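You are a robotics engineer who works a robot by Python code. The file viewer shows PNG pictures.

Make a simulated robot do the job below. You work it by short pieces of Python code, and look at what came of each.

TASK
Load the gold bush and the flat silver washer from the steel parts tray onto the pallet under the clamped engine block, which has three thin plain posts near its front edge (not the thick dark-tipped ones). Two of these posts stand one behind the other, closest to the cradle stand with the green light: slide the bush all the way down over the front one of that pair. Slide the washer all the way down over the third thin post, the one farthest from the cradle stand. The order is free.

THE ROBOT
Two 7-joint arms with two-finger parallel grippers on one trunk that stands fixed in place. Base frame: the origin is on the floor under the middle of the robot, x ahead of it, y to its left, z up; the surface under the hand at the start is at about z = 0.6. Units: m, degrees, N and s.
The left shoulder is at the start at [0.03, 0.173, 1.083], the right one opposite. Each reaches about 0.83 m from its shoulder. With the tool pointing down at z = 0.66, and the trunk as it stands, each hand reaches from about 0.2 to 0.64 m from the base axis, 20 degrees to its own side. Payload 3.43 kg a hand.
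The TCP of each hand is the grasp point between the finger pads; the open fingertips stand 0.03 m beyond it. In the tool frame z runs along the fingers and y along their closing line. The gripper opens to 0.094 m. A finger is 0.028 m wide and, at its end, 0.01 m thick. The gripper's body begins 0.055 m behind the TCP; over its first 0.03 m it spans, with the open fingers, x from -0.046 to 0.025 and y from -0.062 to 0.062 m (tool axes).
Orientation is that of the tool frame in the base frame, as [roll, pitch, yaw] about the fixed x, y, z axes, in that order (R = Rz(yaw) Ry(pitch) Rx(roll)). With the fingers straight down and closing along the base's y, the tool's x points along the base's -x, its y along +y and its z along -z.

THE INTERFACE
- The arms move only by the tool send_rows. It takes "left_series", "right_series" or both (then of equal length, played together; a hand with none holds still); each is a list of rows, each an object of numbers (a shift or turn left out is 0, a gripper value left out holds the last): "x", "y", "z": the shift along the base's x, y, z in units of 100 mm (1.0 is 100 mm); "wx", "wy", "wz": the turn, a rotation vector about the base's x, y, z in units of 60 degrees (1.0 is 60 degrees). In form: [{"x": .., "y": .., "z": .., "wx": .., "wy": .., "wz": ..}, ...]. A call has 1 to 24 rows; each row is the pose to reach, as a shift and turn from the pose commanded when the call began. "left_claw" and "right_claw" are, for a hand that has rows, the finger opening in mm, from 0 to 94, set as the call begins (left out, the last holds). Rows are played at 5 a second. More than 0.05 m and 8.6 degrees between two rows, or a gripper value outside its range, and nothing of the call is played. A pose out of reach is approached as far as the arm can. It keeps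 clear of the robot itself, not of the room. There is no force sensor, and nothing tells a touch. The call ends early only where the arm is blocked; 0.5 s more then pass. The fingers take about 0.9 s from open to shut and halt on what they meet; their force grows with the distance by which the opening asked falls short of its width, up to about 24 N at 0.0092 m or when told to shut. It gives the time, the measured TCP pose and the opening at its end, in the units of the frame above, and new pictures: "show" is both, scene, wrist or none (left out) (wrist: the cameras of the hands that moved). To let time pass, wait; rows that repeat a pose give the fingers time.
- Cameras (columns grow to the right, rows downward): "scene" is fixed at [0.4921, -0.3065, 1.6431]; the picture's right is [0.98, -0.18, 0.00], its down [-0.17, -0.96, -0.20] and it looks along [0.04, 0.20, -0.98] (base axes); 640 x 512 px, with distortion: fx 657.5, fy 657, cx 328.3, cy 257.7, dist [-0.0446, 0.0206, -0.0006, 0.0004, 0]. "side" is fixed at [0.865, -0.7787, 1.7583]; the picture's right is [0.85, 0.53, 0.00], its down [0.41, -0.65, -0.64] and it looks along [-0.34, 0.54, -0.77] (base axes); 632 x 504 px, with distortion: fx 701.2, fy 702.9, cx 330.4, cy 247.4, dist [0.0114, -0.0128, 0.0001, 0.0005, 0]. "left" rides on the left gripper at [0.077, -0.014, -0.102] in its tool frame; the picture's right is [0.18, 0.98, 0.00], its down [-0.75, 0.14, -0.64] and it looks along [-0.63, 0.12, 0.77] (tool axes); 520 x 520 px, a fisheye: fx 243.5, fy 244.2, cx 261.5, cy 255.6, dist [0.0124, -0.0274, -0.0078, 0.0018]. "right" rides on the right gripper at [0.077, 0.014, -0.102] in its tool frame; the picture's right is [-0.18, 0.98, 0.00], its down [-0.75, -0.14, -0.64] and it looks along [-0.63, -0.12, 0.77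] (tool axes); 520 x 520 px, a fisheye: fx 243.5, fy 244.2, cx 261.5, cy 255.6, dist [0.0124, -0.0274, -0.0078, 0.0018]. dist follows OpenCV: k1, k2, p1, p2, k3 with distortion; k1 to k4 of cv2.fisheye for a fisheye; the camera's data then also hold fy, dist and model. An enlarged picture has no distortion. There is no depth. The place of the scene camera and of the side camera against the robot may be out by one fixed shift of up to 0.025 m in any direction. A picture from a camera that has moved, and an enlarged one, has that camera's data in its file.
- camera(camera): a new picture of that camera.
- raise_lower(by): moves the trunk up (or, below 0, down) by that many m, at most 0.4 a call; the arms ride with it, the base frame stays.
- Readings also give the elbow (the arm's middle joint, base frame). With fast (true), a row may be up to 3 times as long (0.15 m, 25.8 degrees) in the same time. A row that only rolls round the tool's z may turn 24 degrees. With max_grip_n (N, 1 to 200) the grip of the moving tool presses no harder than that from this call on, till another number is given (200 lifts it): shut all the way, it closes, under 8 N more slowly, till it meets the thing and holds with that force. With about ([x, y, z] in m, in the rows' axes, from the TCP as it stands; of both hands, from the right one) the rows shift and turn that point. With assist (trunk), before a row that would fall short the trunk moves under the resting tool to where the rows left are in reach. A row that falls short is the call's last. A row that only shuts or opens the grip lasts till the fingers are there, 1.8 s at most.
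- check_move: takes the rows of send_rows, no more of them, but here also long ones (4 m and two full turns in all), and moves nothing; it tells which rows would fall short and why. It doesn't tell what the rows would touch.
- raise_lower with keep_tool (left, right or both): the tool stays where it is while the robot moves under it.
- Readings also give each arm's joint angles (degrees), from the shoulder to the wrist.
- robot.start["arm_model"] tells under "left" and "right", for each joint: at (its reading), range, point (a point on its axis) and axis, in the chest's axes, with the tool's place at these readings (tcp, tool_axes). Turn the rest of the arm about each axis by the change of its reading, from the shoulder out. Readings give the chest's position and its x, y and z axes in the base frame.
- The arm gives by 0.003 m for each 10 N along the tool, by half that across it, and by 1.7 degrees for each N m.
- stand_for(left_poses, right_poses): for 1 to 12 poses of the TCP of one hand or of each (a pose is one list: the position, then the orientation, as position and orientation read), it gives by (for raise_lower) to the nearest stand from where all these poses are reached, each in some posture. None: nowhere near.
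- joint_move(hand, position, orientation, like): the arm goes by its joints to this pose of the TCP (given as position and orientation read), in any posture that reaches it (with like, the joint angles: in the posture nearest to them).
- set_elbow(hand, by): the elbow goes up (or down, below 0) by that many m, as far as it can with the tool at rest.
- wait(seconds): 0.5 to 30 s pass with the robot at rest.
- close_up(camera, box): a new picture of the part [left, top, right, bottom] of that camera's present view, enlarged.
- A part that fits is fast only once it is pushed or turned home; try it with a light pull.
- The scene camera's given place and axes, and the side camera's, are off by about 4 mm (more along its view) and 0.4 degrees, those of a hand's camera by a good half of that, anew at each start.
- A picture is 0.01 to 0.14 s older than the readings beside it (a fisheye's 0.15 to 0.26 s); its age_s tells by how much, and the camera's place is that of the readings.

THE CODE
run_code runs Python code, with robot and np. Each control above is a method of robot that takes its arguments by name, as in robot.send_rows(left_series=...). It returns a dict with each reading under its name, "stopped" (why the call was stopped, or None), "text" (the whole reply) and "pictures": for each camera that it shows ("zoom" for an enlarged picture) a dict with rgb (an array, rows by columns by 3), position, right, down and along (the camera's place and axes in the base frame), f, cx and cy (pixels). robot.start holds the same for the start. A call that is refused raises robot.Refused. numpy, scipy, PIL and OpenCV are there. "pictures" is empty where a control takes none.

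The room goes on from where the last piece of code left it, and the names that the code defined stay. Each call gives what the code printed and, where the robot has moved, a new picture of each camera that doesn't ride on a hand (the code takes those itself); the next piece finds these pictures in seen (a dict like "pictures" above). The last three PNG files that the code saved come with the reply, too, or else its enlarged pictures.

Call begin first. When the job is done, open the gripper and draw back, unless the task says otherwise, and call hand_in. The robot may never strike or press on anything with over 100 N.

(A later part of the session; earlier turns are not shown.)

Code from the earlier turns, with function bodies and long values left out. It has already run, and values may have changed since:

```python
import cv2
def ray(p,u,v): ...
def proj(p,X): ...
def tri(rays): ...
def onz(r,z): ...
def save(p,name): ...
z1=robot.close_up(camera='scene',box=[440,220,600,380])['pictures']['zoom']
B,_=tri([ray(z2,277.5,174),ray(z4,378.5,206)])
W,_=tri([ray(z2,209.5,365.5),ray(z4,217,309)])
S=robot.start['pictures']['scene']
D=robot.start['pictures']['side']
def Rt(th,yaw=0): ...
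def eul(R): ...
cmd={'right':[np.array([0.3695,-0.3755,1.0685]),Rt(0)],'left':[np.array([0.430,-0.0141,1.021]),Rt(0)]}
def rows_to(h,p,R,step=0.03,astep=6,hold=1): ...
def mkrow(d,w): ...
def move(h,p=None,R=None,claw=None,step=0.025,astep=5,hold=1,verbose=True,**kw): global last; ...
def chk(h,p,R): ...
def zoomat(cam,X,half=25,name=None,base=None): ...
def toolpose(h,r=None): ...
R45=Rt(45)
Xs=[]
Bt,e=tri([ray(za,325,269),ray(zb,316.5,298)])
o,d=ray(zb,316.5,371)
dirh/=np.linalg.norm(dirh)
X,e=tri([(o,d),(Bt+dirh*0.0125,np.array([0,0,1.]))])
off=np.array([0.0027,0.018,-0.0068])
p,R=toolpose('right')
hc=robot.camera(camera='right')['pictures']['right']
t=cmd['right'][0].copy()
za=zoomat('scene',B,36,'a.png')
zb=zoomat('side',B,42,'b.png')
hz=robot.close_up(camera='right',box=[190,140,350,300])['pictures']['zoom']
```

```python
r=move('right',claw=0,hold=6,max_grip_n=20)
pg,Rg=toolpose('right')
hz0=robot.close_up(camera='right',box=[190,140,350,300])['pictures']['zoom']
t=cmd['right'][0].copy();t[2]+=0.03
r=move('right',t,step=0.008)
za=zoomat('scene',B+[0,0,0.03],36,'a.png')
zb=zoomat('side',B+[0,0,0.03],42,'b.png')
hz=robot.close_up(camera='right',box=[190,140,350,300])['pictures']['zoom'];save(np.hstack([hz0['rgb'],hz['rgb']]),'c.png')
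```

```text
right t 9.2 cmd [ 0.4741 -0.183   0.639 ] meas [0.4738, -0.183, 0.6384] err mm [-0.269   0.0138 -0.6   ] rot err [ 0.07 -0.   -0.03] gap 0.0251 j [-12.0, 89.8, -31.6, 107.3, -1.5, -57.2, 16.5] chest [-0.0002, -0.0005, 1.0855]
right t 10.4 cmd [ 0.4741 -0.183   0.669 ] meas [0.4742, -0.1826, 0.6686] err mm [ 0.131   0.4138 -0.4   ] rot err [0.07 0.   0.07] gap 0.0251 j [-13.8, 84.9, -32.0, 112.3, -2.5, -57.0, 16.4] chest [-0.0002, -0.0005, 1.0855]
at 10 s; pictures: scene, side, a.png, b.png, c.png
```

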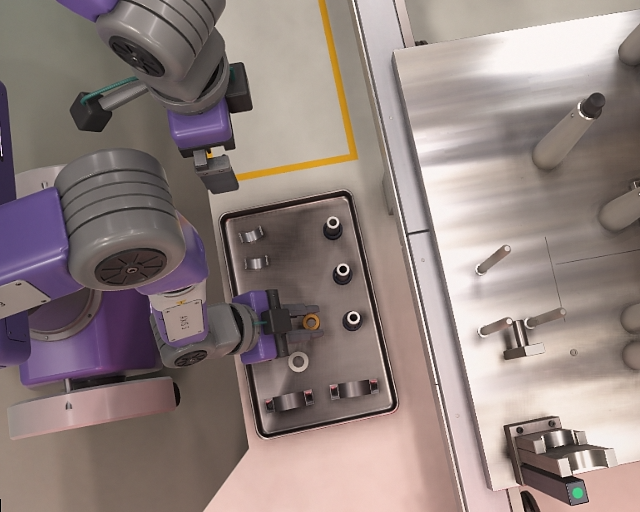

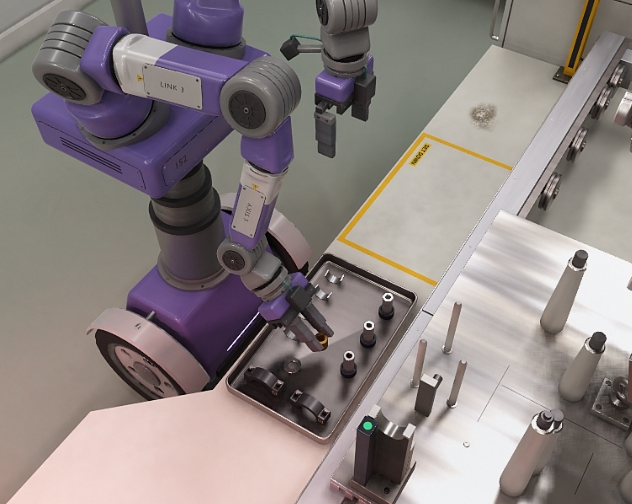

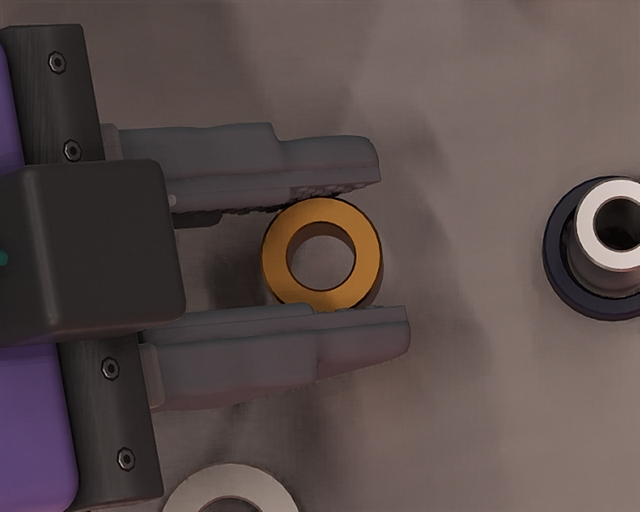

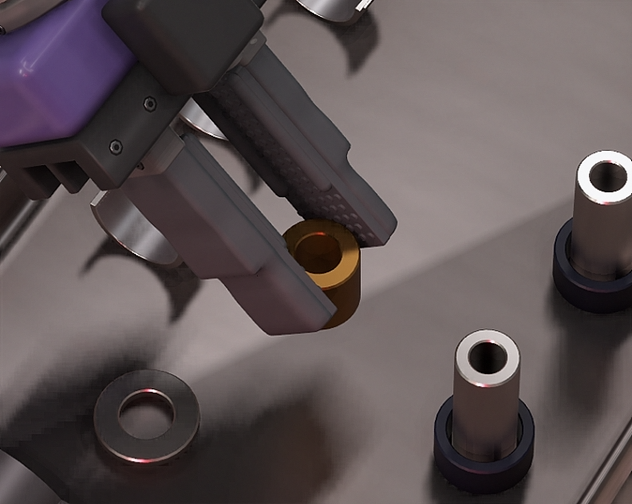

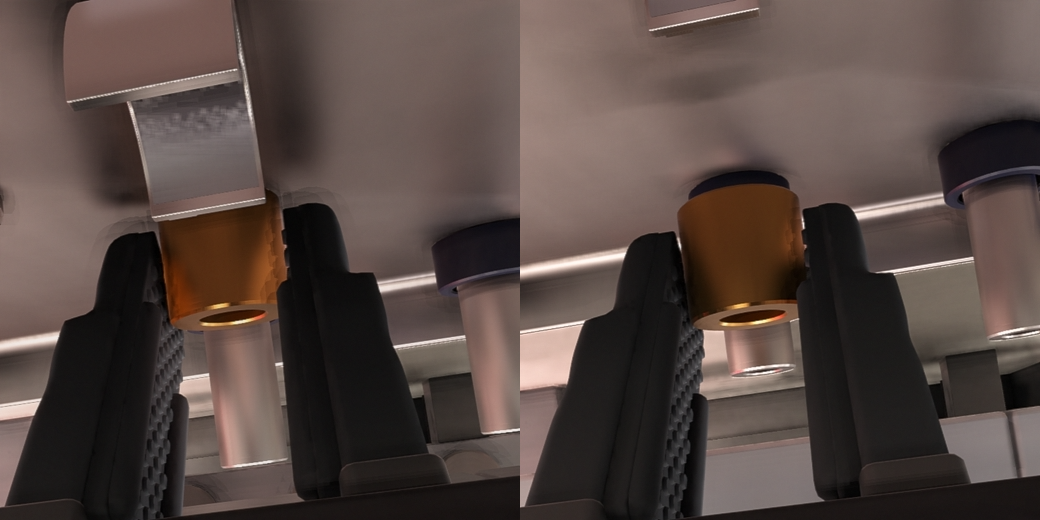

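```python
PF=np.array([0.7001,-0.2676,0.9277]);PW=np.array([0.715,-0.1883,0.9331])
print(chk('right',[0.49,-0.25,1.0],R45))
r=move('right',[0.474,-0.20,0.75],step=0.02)
r=move('right',[0.52,-0.25,1.0],step=0.025)
print(chk('right',[0.69,-0.25,0.99],R45))
r=move('right',[0.69,-0.25,0.99],step=0.02)
za=zoomat('scene',PF+[0,0,0.025],36,'a.png')
zb=zoomat('side',PF+[0,0,0.025],42,'b.png')
hz=robot.close_up(camera='right',box=[180,110,360,290])['pictures']['zoom'];save(hz,'c.png')
```

```text
every row is in reach
right t 11.8 cmd [ 0.474 -0.2    0.75 ] meas [0.4743, -0.1991, 0.7486] err mm [ 0.3  0.9 -1.4] rot err [0.07 0.   0.07] gap 0.0251 j [-17.8, 70.9, -35.9, 123.6, -8.6, -54.6, 17.4] chest [-0.0001, -0.0004, 1.0852]
right t 14.6 cmd [ 0.52 -0.25  1.  ] meas [0.5202, -0.25, 0.9989] err mm [ 0.2  0.  -1.1] rot err [0.07 0.   0.07] gap 0.0251 j [-27.1, 23.4, -41.7, 123.0, -30.2, -10.6, 18.3] chest [0.0005, -0.0009, 1.0826]
every row is in reach
right t 16.9 cmd [ 0.69 -0.25  0.99] meas [0.6898, -0.2505, 0.9903] err mm [-0.2 -0.5  0.3] rot err [0.07 0.   0.07] gap 0.0251 j [2.4, 44.0, -5.8, 79.2, -33.9, 11.5, 17.4] chest [0.0001, -0.0009, 1.0827]
at 17 s; pictures: scene, side, a.png, b.png, c.png
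```

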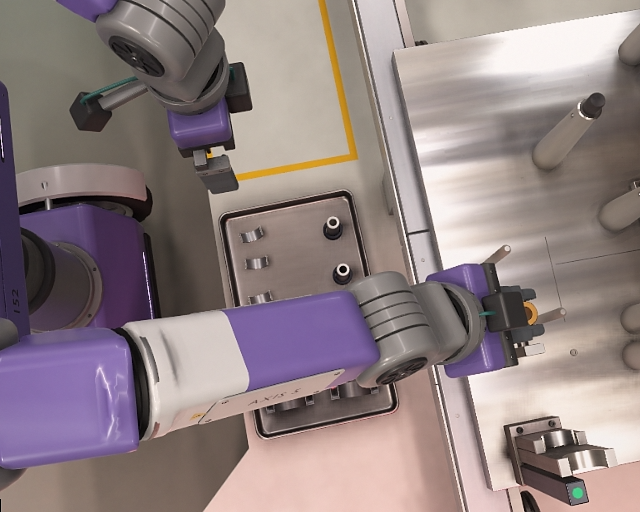

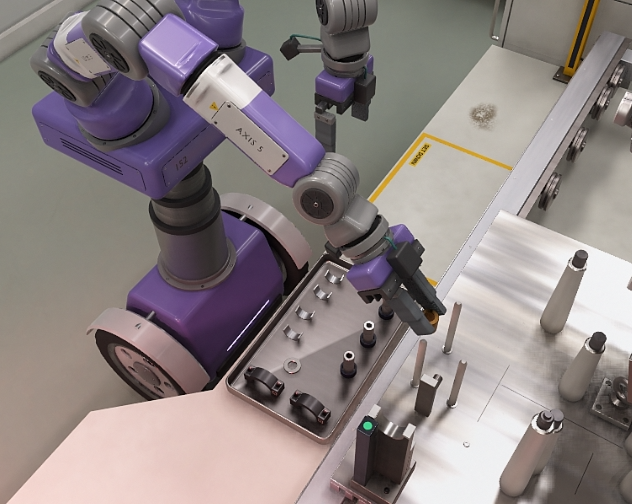

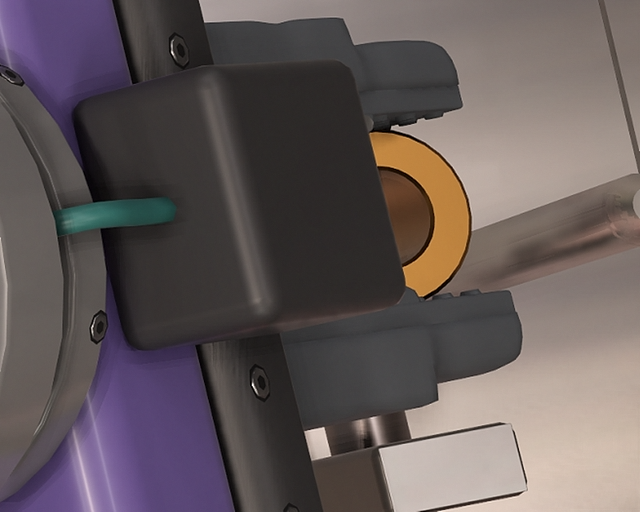

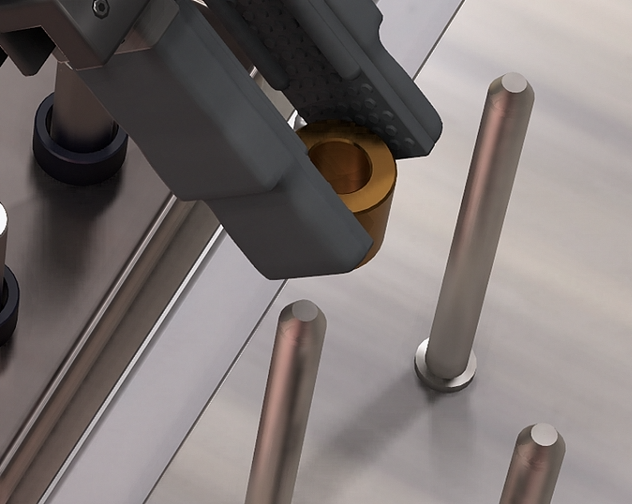

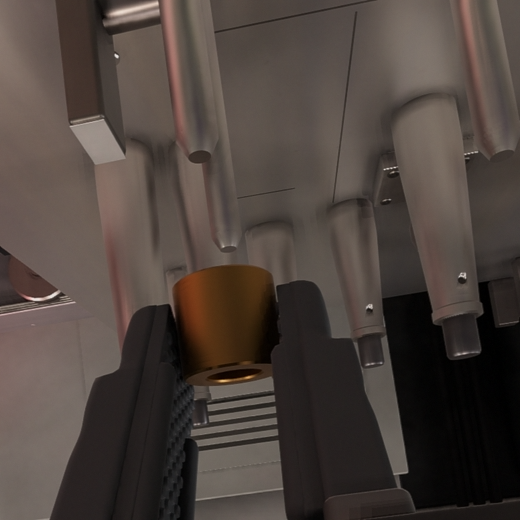

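```python
from scipy.optimize import least_squares
from scipy.ndimage import map_coordinates, gaussian_filter
def circ(C,r,n=(0,0,1),ang=None):
    n=np.array(n,float);n/=np.linalg.norm(n)
    a=np.cross([0,1,0],n);a/=np.linalg.norm(a);b=np.cross(n,a)
    t=np.radians(np.arange(0,360,5) if ang is None else ang)
    return np.array(C)+r*(np.outer(np.cos(t),a)+np.outer(np.sin(t),b))
def edges(z,C,r,ang=None,w=5,n=(0,0,1),sig=1.0):
    im=[gaussian_filter(z['rgb'][...,i].astype(float),sig) for i in range(3)]
    ang=np.arange(0,360,5) if ang is None else np.array(ang)
    P=proj(z,circ(C,r,n,ang));P2=proj(z,circ(C,r,n,ang+0.5));T=P2-P;T/=np.linalg.norm(T,axis=1)[:,None]
    N=np.stack([T[:,1],-T[:,0]],1);s=np.arange(-w,w+.01,0.25);out=[]
    for p_,n_ in zip(P,N):
        q=p_+s[:,None]*n_
        g=np.sqrt(sum(np.gradient(map_coordinates(c,[q[:,1],q[:,0]],order=1))**2 for c in im))
        i=np.argmax(g)
        if 0<i<len(s)-1: out.append(q[i])
    return np.array(out)
def fitc(obs,C0,r0,fixz=None):
    # obs: list of (picture, points, radius index)
    RR=[[ray(z,*q) for q in pts] for z,pts,k in obs]
    def f(x):
        zc=x[2] if fixz is None else fixz
        res=[]
        for rr,(z,pts,k) in zip(RR,obs):
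            res+=[np.linalg.norm(onz(r_,zc)[:2]-x[:2])-x[3+k] for r_ in rr]
        return np.array(res)*1000
    s=least_squares(f,list(C0)+list(r0),loss='soft_l1',f_scale=0.08,x_scale=1e-3)
    if fixz is not None:s.x[2]=fixz
    return s.x[:3],s.x[3:],np.median(np.abs(s.fun))
def draw(z,curves=(),pts=(),k=1):
    im=cv2.resize(z['rgb'],None,fx=k,fy=k,interpolation=cv2.INTER_CUBIC).copy()
    for c in curves:
        for q in proj(z,c): cv2.circle(im,tuple(int(round((v+.5)*k-.5)) for v in q),1,(0,255,0),-1)
    for P in pts:
        for q in P: cv2.circle(im,tuple(int(round((v+.5)*k-.5)) for v in q),1,(255,0,0),-1)
    return im
C0,e=tri([ray(za,384,216),ray(zb,339,165)]);print(C0,e)
aS=np.arange(-70,80,5)
oa=edges(za,C0,0.0126,aS,6);ia=edges(za,C0,0.0074,aS,6)
ob=edges(zb,C0,0.0126,np.arange(-20,90,5),5);ib=edges(zb,C0,0.0074,np.arange(-20,170,5),5)
Cb,rr,e=fitc([(za,oa,0),(za,ia,1),(zb,ob,0),(zb,ib,1)],C0,[0.0126,0.0074]);print('bush top',Cb,rr,e)
save(draw(za,[circ(Cb,rr[0]),circ(Cb,rr[1])],[oa,ia]),'a.png')
e1=edges(z1,PF,0.0032,None,3);e2=edges(zb,PF,0.0032,None,5)
Cp,rp,e=fitc([(z1,e1,0),(zb,e2,0)],PF,[0.0032]);print('post tip',Cp,rp,e)
save(draw(zb,[circ(Cb,rr[0]),circ(Cb,rr[1]),circ(Cp,rp[0]),circ(Cp-[0,0,0.005],0.006)],[ob,ib,e2],2),'b.png')
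print('post-bush',(Cp-Cb)*1000)
p,R=toolpose('right');print('bush top rel TCP (app)',Cb-p, 'at grasp',Bt-pg)
```

```text
[ 0.701  -0.2658  0.9852] [0.00013606405764749447, 0.00013606405764761612]
bush top [ 0.7013 -0.2658  0.9849] [0.0123 0.007 ] 0.134455467722029
post tip [ 0.7    -0.2673  0.927 ] [0.003] 0.09452638578084233
post-bush [ -1.2676  -1.5254 -57.9355]
bush top rel TCP (app) [ 0.0115 -0.0153 -0.0054] at grasp [ 0.0117 -0.0176 -0.0034]
at 17 s; pictures: a.png, b.png
```

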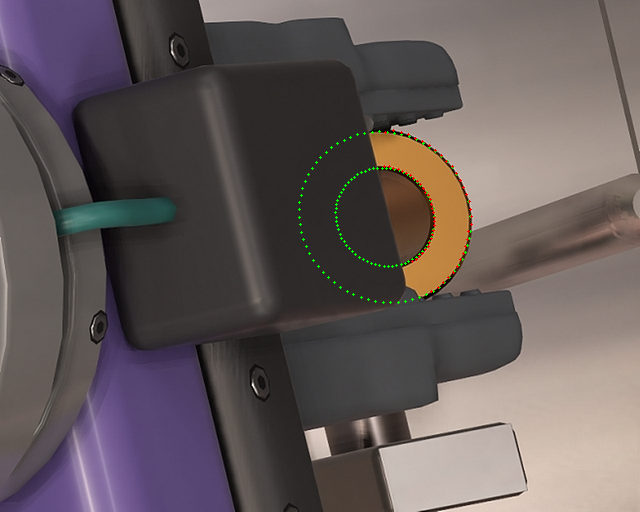

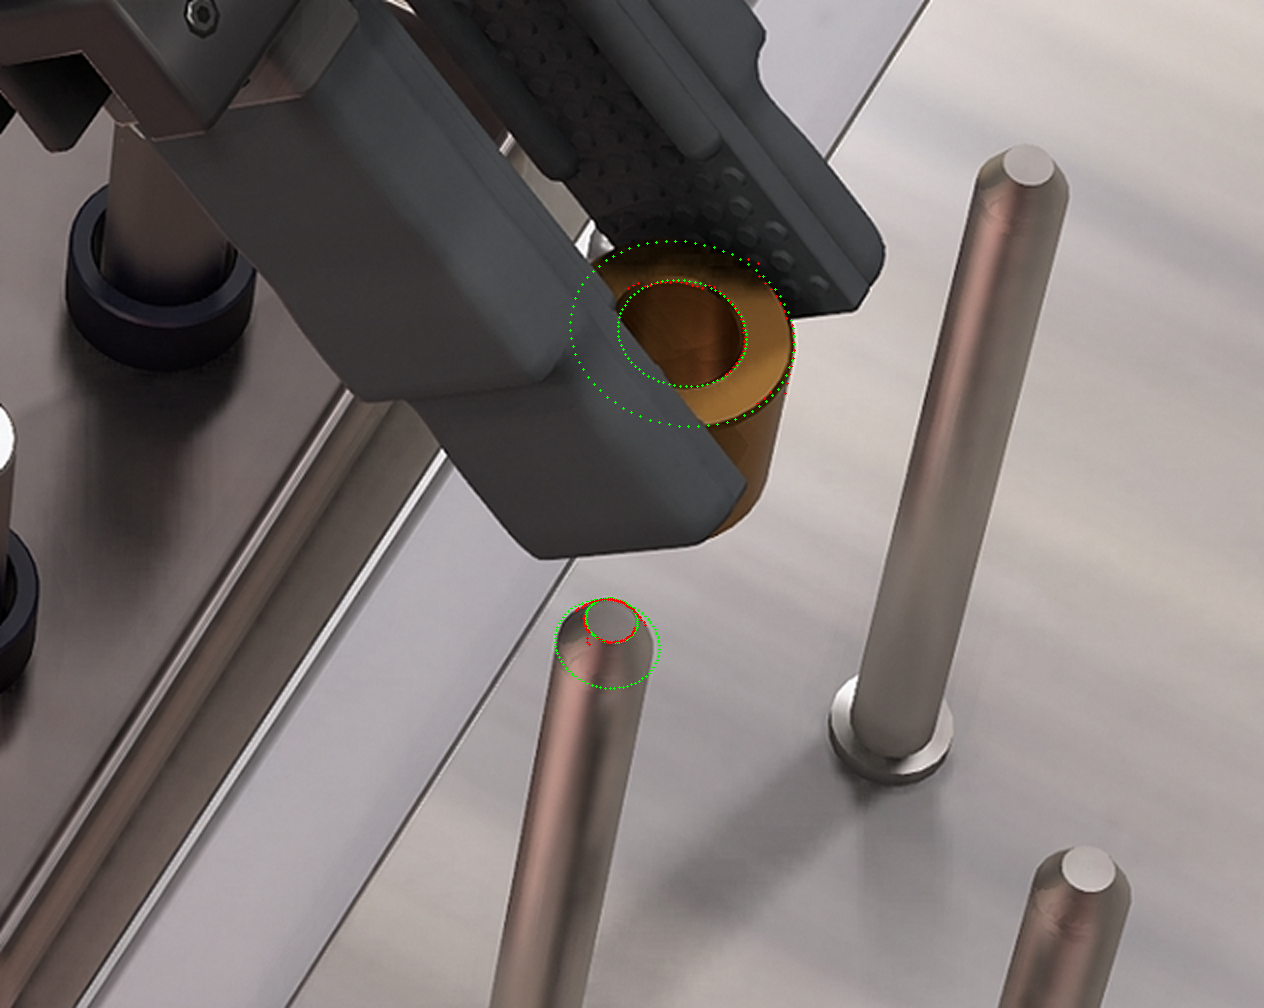

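```python
t=cmd['right'][0]+np.array([-0.0012,-0.0013,-0.030])
r=move('right',t,step=0.006,hold=2)
def meas_ring(Cg,ro,ri,aS=np.arange(-70,80,5),aO=np.arange(-20,60,5),aI=np.arange(-20,170,5),w=6):
    za=zoomat('scene',Cg,36);zb=zoomat('side',Cg,42)
    C=np.array(Cg);rr=[ro,ri]
    for ww in (w,3):
        oa=edges(za,C,rr[0],aS,ww);ia=edges(za,C,rr[1],aS,ww)
        ob=edges(zb,C,rr[0],aO,ww);ib=edges(zb,C,rr[1],aI,ww)
        C,rr,e=fitc([(za,oa,0),(za,ia,1),(zb,ob,0),(zb,ib,1)],C,rr)
    save(draw(za,[circ(C,rr[0]),circ(C,rr[1])],[oa,ia]),'a.png')
    save(draw(zb,[circ(C,rr[0]),circ(C,rr[1])],[ob,ib]),'b.png')
    print('ring',C,rr,e)
    return C
p2,_=toolpose('right')
Cb2=meas_ring(Cb+p2-p,0.0123,0.007)
print('post-bush',(Cp-Cb2)*1000)
hz=robot.close_up(camera='right',box=[200,155,310,265])['pictures']['zoom'];save(hz,'c.png')
```

```text
right t 18.6 cmd [ 0.6888 -0.2513  0.96  ] meas [0.6891, -0.252, 0.9588] err mm [ 0.3 -0.7 -1.2] rot err [0.07 0.   0.07] gap 0.0251 j [2.1, 46.8, -8.4, 80.1, -34.0, 7.2, 18.5] chest [0.0004, -0.0009, 1.0827]
ring [ 0.7008 -0.2668  0.9548] [0.0122 0.007 ] 0.1231874260038783
post-bush [ -0.7278  -0.4659 -27.7929]
at 19 s; pictures: scene, side, a.png, b.png, c.png
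```

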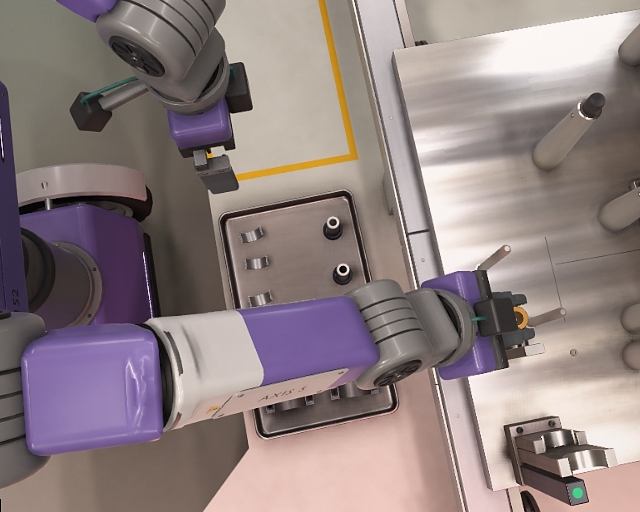

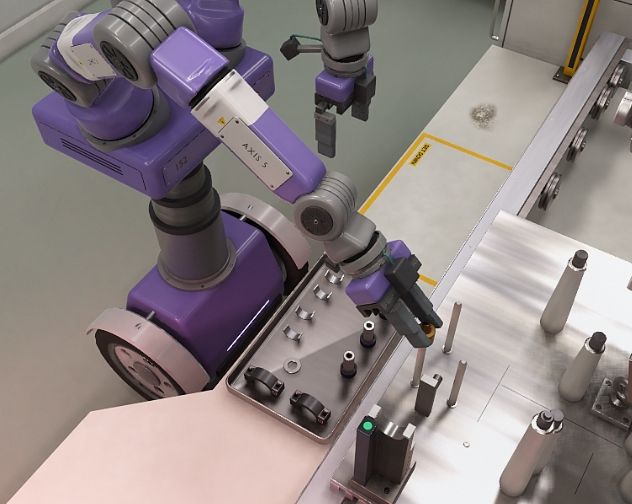

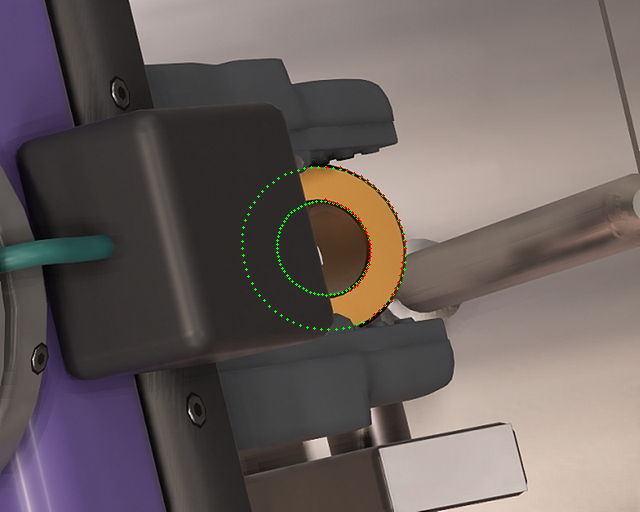

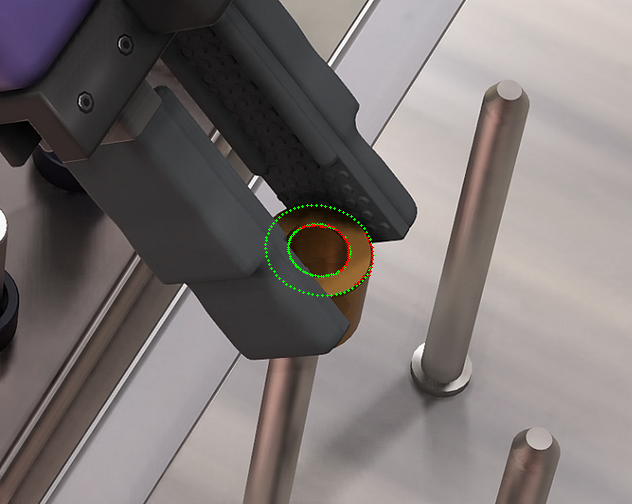

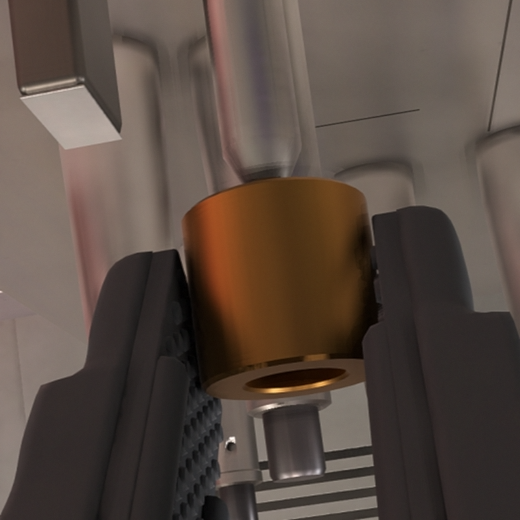

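```python
t=cmd['right'][0]+np.array([-0.0006,-0.0007,0])
r=move('right',t,step=0.006,hold=2)
t=cmd['right'][0]+np.array([0,0,-0.017])
r=move('right',t,step=0.002,hold=2)
p3,_=toolpose('right')
Cb3=meas_ring(Cb2+p3-p2,0.0123,0.007)
print('post-bush',(Cp-Cb3)*1000,'rel',Cb3-p3,Cb2-p2)
hz=robot.close_up(camera='right',box=[200,155,310,265])['pictures']['zoom'];save(hz,'c.png')
```

```text
right t 19.3 cmd [ 0.6882 -0.252   0.96  ] meas [0.6878, -0.252, 0.9607] err mm [-0.4  0.   0.7] rot err [0.07 0.   0.07] gap 0.0251 j [2.2, 46.5, -8.4, 80.4, -34.1, 7.1, 18.4] chest [0.0004, -0.0009, 1.0827]
right t 21.6 cmd [ 0.6882 -0.252   0.943 ] meas [0.6871, -0.2506, 0.9418] err mm [-1.1  1.4 -1.2] rot err [0.07 0.   0.07] gap 0.0251 j [1.7, 48.4, -10.1, 80.6, -33.9, 4.7, 19.1] chest [0.0003, -0.0009, 1.0827]
ring [ 0.6986 -0.266   0.9369] [0.0127 0.0074] 0.21986358802251504
post-bush [ 1.4154 -1.3242 -9.8634] rel [ 0.0115 -0.0154 -0.0049] [ 0.0117 -0.0148 -0.004 ]
at 22 s; pictures: scene, side, a.png, b.png, c.png
```

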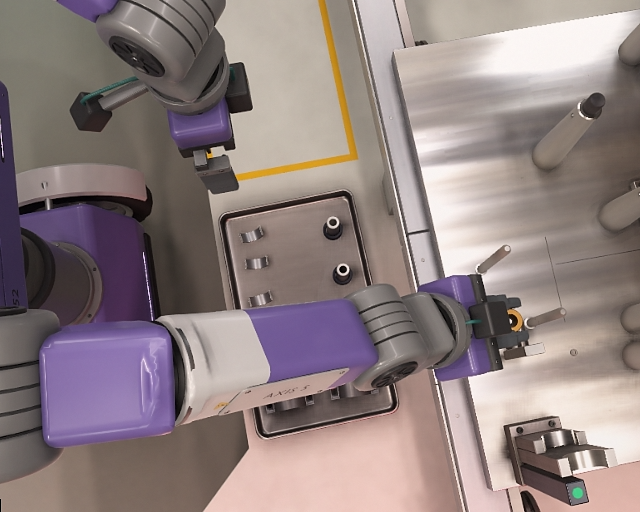

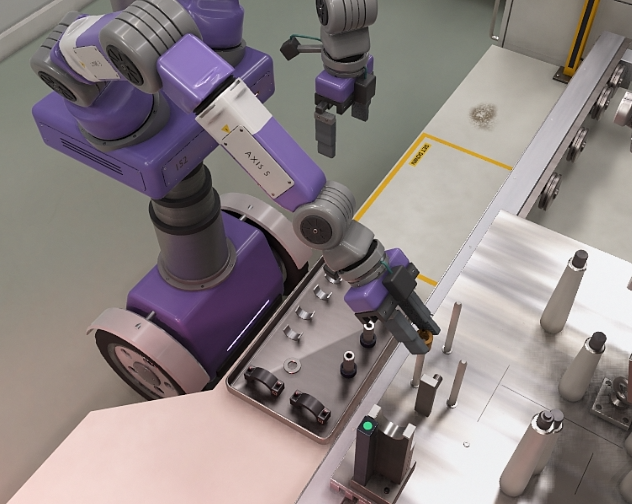

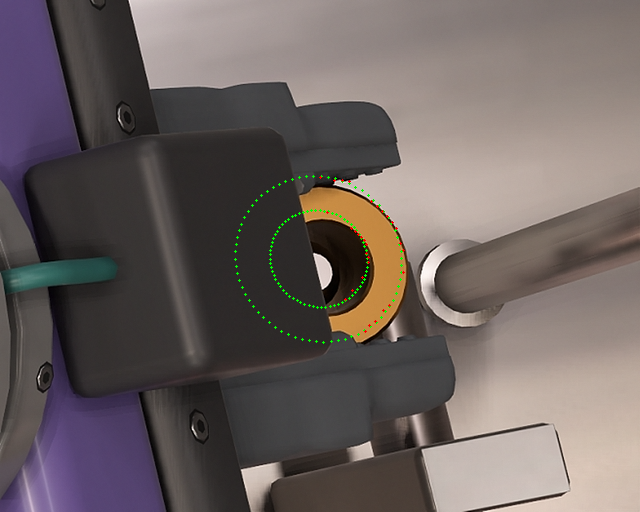

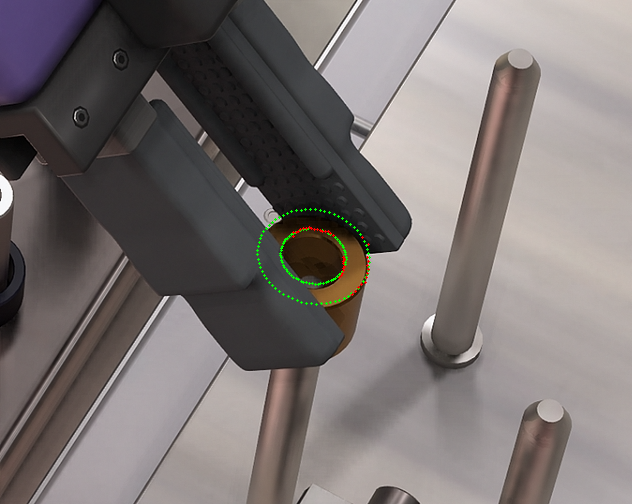

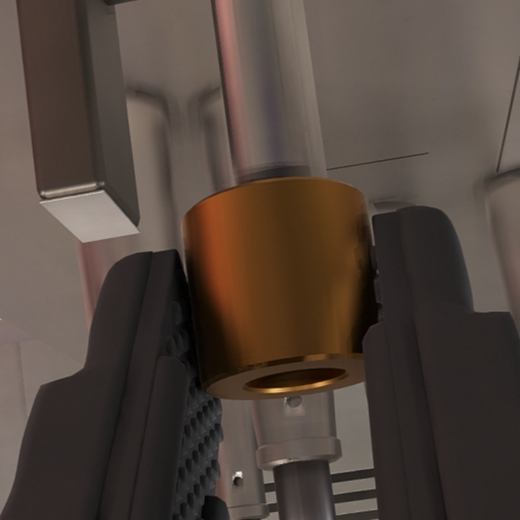

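```python
Cb3=meas_ring(Cb2+[-0.0006,-0.0007,-0.017],0.0123,0.007)
print('post-bush',(Cp-Cb3)*1000)
t=cmd['right'][0]+np.array([0,0,-0.035])
r=move('right',t,step=0.003,hold=2)
Cb4=meas_ring(Cb3+[0,0,-0.035],0.0123,0.007)
print('post-bush',(Cp-Cb4)*1000)
hz=robot.close_up(camera='right',box=[180,135,340,295])['pictures']['zoom'];save(hz,'c.png')
```

```text
ring [ 0.6996 -0.2676  0.9376] [0.0122 0.0069] 0.13923383244022644
post-bush [  0.396    0.2625 -10.638 ]
right t 24.5 cmd [ 0.6882 -0.252   0.908 ] meas [0.6879, -0.2511, 0.9078] err mm [-0.3  0.9 -0.2] rot err [ 0.07 -0.   -0.03] gap 0.0251 j [1.4, 52.5, -12.8, 80.2, -33.1, 0.6, 19.8] chest [0.0004, -0.0009, 1.0827]
ring [ 0.6999 -0.2674  0.9032] [0.0124 0.0071] 0.20735029943813946
post-bush [ 0.1003  0.1491 23.7954]
at 25 s; pictures: scene, side, a.png, b.png, c.png
```

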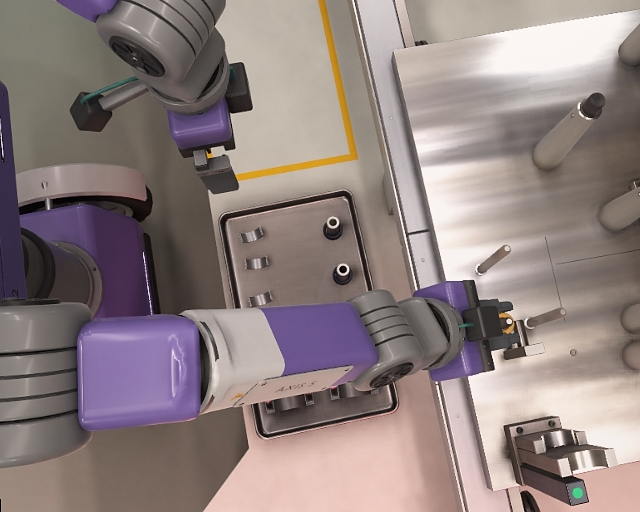

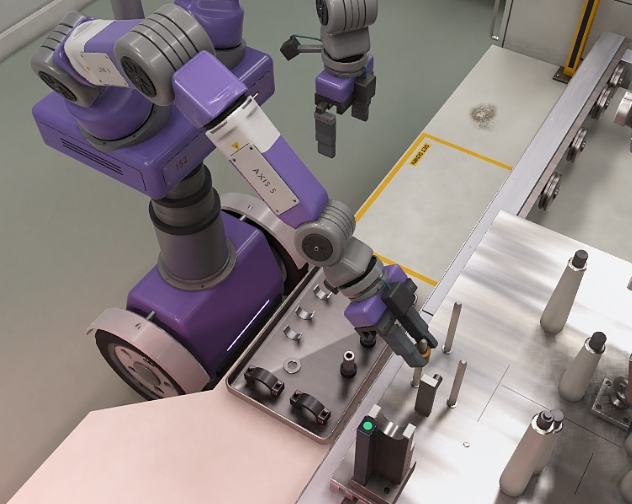

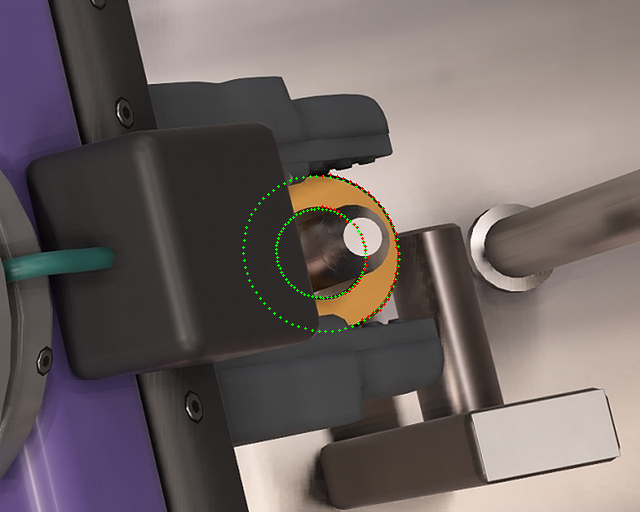

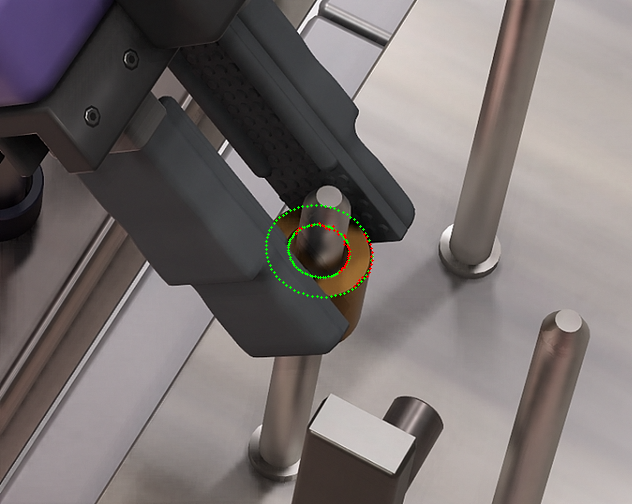

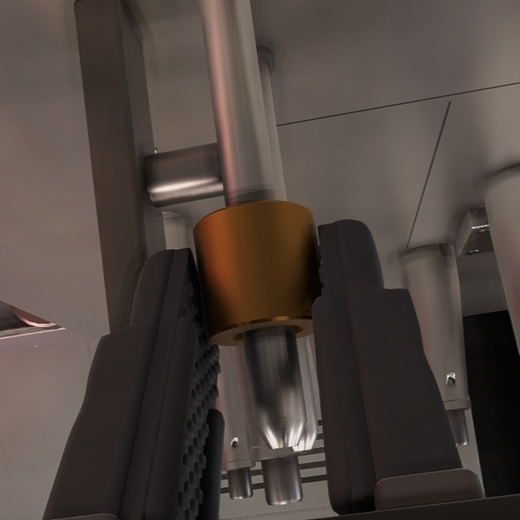

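```python
t=cmd['right'][0]+np.array([0,0,-0.030])
r=move('right',t,step=0.003,hold=1)
if abs(r['right_position'][2]-t[2])<0.003:
    t=cmd['right'][0]+np.array([0,0,-0.030])
    r=move('right',t,step=0.003,hold=2)
za=zoomat('scene',PF+[0,0,-0.05],45,'a.png');zb=zoomat('side',PF+[0,0,-0.06],55,'b.png')
hz=robot.close_up(camera='right',box=[180,135,340,295])['pictures']['zoom'];save(hz,'c.png')
```

```text
right t 27.2 cmd [ 0.6882 -0.252   0.878 ] meas [0.6886, -0.2517, 0.877] err mm [ 0.4  0.3 -1. ] rot err [ 0.07 -0.   -0.03] gap 0.0251 j [1.2, 56.3, -14.9, 79.4, -32.1, -2.9, 20.2] chest [0.0003, -0.0009, 1.0827]
right t 29.9 cmd [ 0.6882 -0.252   0.848 ] meas [0.6896, -0.2517, 0.8471] err mm [ 1.4  0.3 -0.9] rot err [ 0.07 -0.   -0.03] gap 0.0251 j [1.7, 60.3, -16.3, 77.7, -31.1, -5.5, 20.2] chest [0.0004, -0.0009, 1.0827]
at 30 s; pictures: scene, side, a.png, b.png, c.png
```

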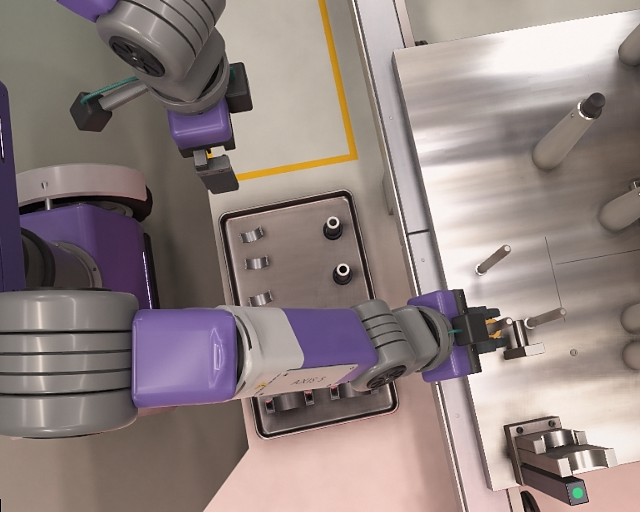

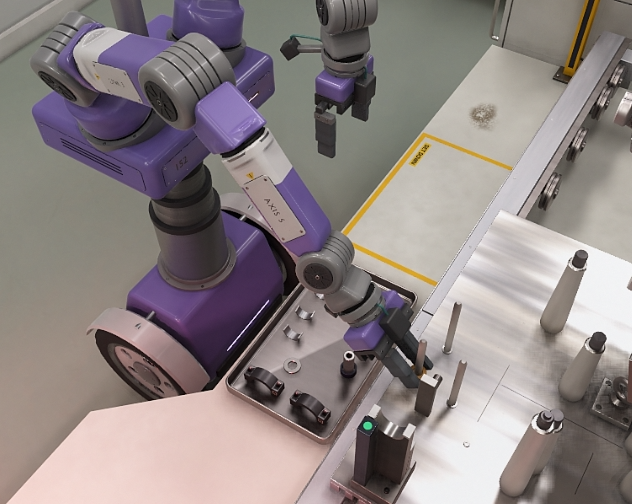

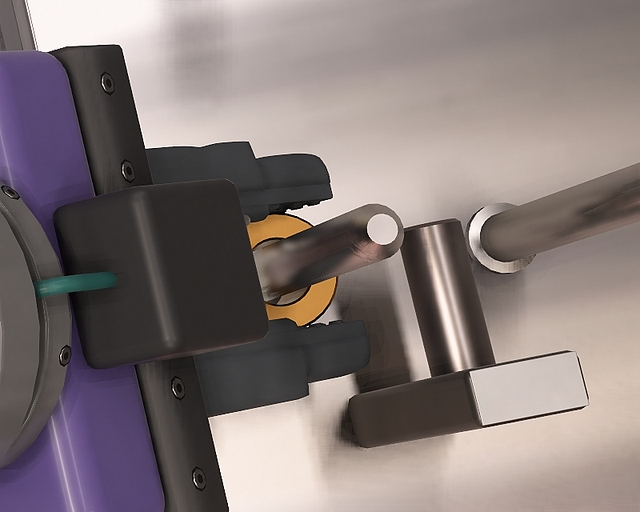

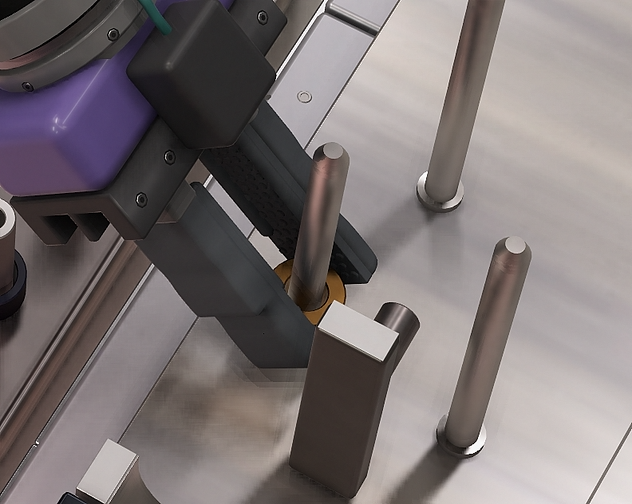

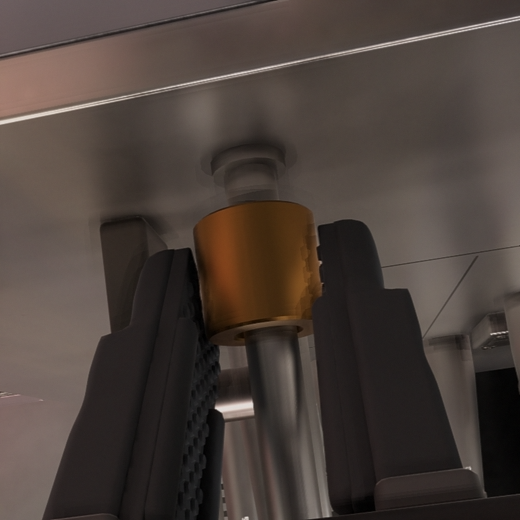

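```python
t=cmd['right'][0]+np.array([0,0,-0.011])
r=move('right',t,step=0.002,hold=2)
hz=robot.close_up(camera='right',box=[205,165,305,265])['pictures']['zoom'];save(hz,'c.png')
```

```text
right t 31.6 cmd [ 0.6882 -0.252   0.837 ] meas [0.6879, -0.2519, 0.8388] err mm [-0.3  0.1  1.8] rot err [-0.  -0.1 -0.1] gap 0.0251 j [1.9, 61.7, -16.8, 77.3, -30.7, -6.7, 20.2] chest [0.0001, -0.0008, 1.0827]
at 32 s; pictures: scene, side, c.png
```

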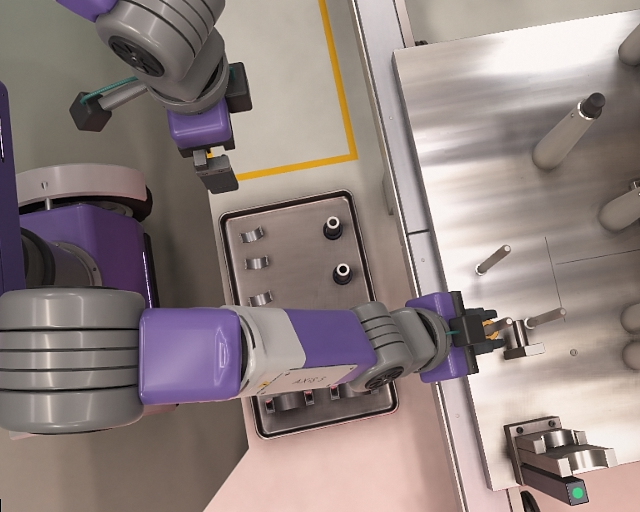

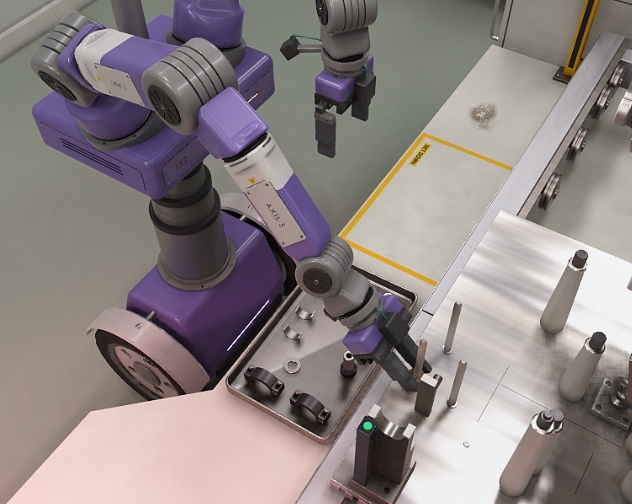

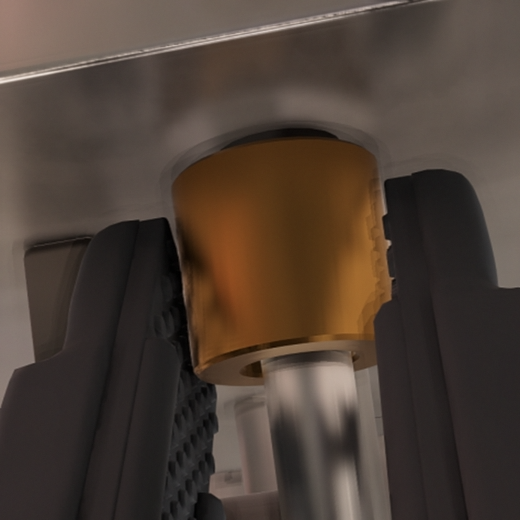

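```python
r=move('right',claw=32,hold=5)
hz0=robot.close_up(camera='right',box=[205,165,305,265])['pictures']['zoom']
t=cmd['right'][0]+np.array([-0.04,0,0.02])
r=move('right',t,step=0.006,hold=1)
hz=robot.close_up(camera='right',box=[200,140,320,260])['pictures']['zoom'];save(np.hstack([hz0['rgb'],hz['rgb']]),'c.png')
t=cmd['right'][0]+np.array([-0.13,0,0.03])
r=move('right',t,step=0.02,hold=1)
za=zoomat('scene',PF+[0,0,-0.08],36,'a.png');zb=zoomat('side',PF+[0,0,-0.08],42,'b.png')
```

```text
right t 33.4 cmd [ 0.6882 -0.252   0.837 ] meas [0.6881, -0.2521, 0.8357] err mm [-0.1 -0.1 -1.3] rot err [-0.  -0.1  0. ] gap 0.0321 j [1.8, 61.8, -17.0, 77.3, -30.6, -6.8, 20.2] chest [0.0003, -0.0009, 1.0827]
right t 35.4 cmd [ 0.6482 -0.252   0.857 ] meas [0.6484, -0.2523, 0.857] err mm [ 0.2 -0.3  0. ] rot err [-0.  -0.1  0. ] gap 0.0321 j [-4.8, 55.9, -25.2, 90.7, -31.1, -14.1, 24.4] chest [0.0005, 0.0003, 1.0825]
right t 37.5 cmd [ 0.5182 -0.252   0.887 ] meas [0.5172, -0.2524, 0.8856] err mm [-1.  -0.4 -1.4] rot err [-0.  -0.1  0. ] gap 0.0321 j [-15.9, 41.9, -37.1, 123.7, -23.2, -31.1, 14.4] chest [0.0005, 0.0003, 1.0825]
at 37 s; pictures: scene, side, c.png, a.png, b.png
```

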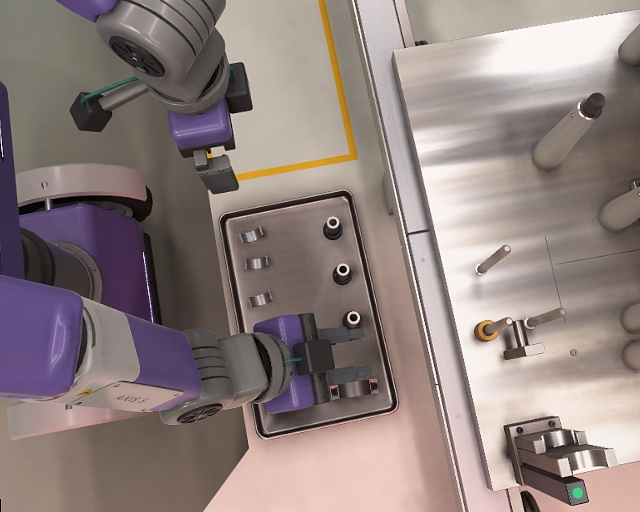

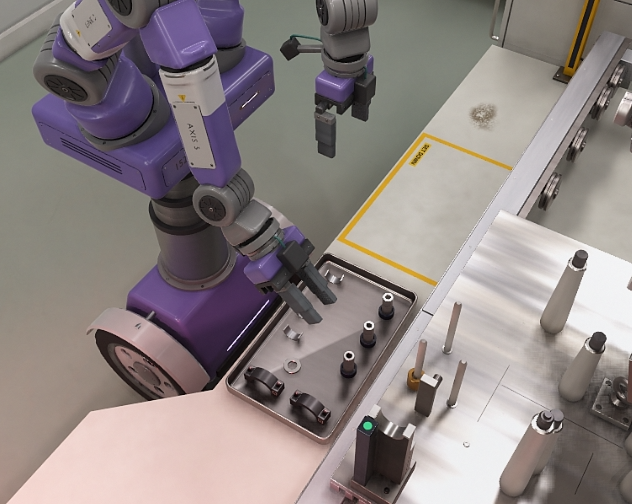

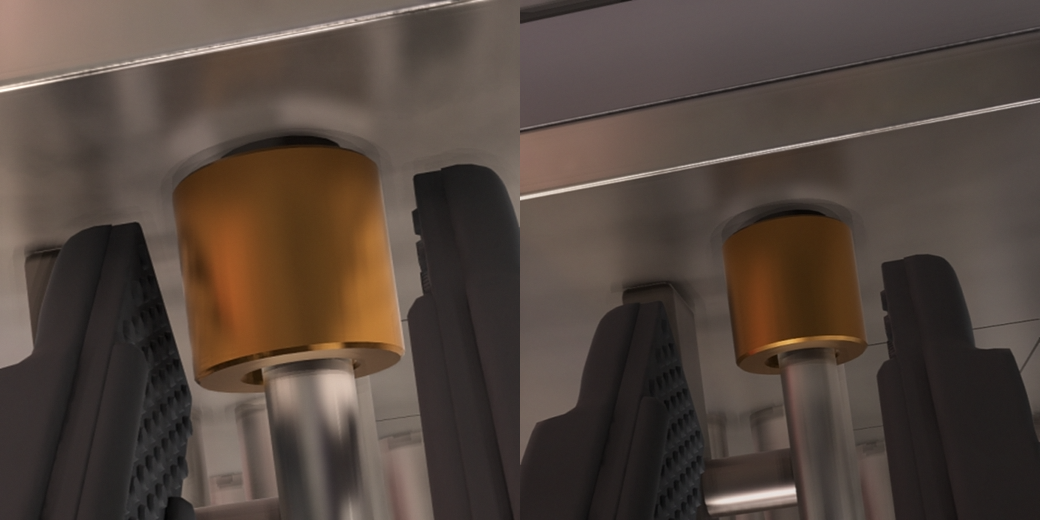

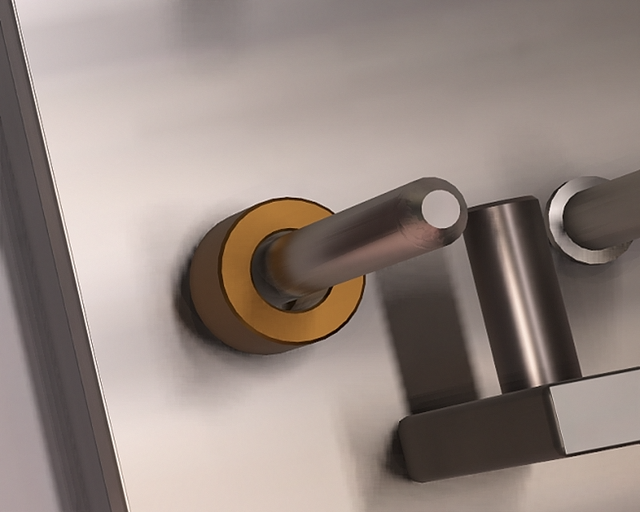

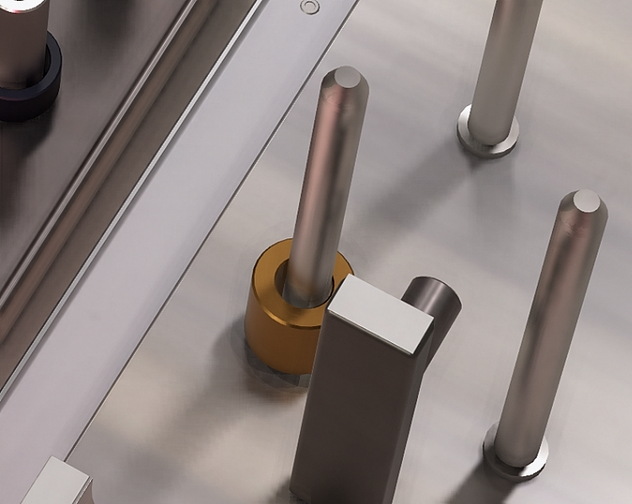

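```python
za=zoomat('scene',PW,36);zb=zoomat('side',PW,42)
C=PW.copy();rp=[0.003]
for w in (5,3):
    e1=edges(za,C,rp[0],None,w);e2=edges(zb,C,rp[0],None,w)
    C,rp,e=fitc([(za,e1,0),(zb,e2,0)],C,rp)
Cw=C;print('far post tip',Cw,rp,e)
print('cap',[tri([ray(S,*a),ray(D,*b)]) for a,b in [((290,400),(263,375))]], onz(ray(S,290,393),0.64),onz(ray(S,310,392),0.63))
tgt=np.array([0.4461,-0.2348,0.675])
r=move('right',[0.46,-0.2348,0.76],claw=44)
r=move('right',tgt,step=0.015,hold=2)
Wc=meas_ring(W,0.0157,0.0088,aS=np.arange(-100,100,5),aO=np.arange(-120,60,5),aI=np.arange(-120,170,5))
hz=robot.close_up(camera='right',box=[180,110,360,290])['pictures']['zoom'];save(hz,'c.png')
```

```text
far post tip [ 0.7147 -0.1885  0.9338] [0.003] 0.05717554223676549
cap [(array([ 0.4328, -0.3088,  0.6439]), [0.0013840365931901025, 0.001384036593190089])] [ 0.4354 -0.2978  0.64  ] [ 0.4648 -0.3016  0.63  ]
right t 39.1 cmd [ 0.46   -0.2348  0.76  ] meas [0.4615, -0.2335, 0.7591] err mm [ 1.5  1.3 -0.9] rot err [-0.  -0.2 -0.1] gap 0.0442 j [-10.3, 65.0, -34.6, 126.7, -13.8, -56.2, 12.0] chest [0.0011, -0.0016, 1.0823]
right t 41.1 cmd [ 0.4461 -0.2348  0.675 ] meas [0.446, -0.2348, 0.6738] err mm [-0.1  0.  -1.2] rot err [-0.  -0.1 -0.1] gap 0.0442 j [-3.8, 80.0, -31.7, 117.4, -10.4, -62.8, 11.4] chest [0.0012, -0.0016, 1.0823]
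ring [ 0.455  -0.2527  0.6163] [0.0159 0.0086] 0.26112238228753226
at 41 s; pictures: scene, side, a.png, b.png, c.png
```

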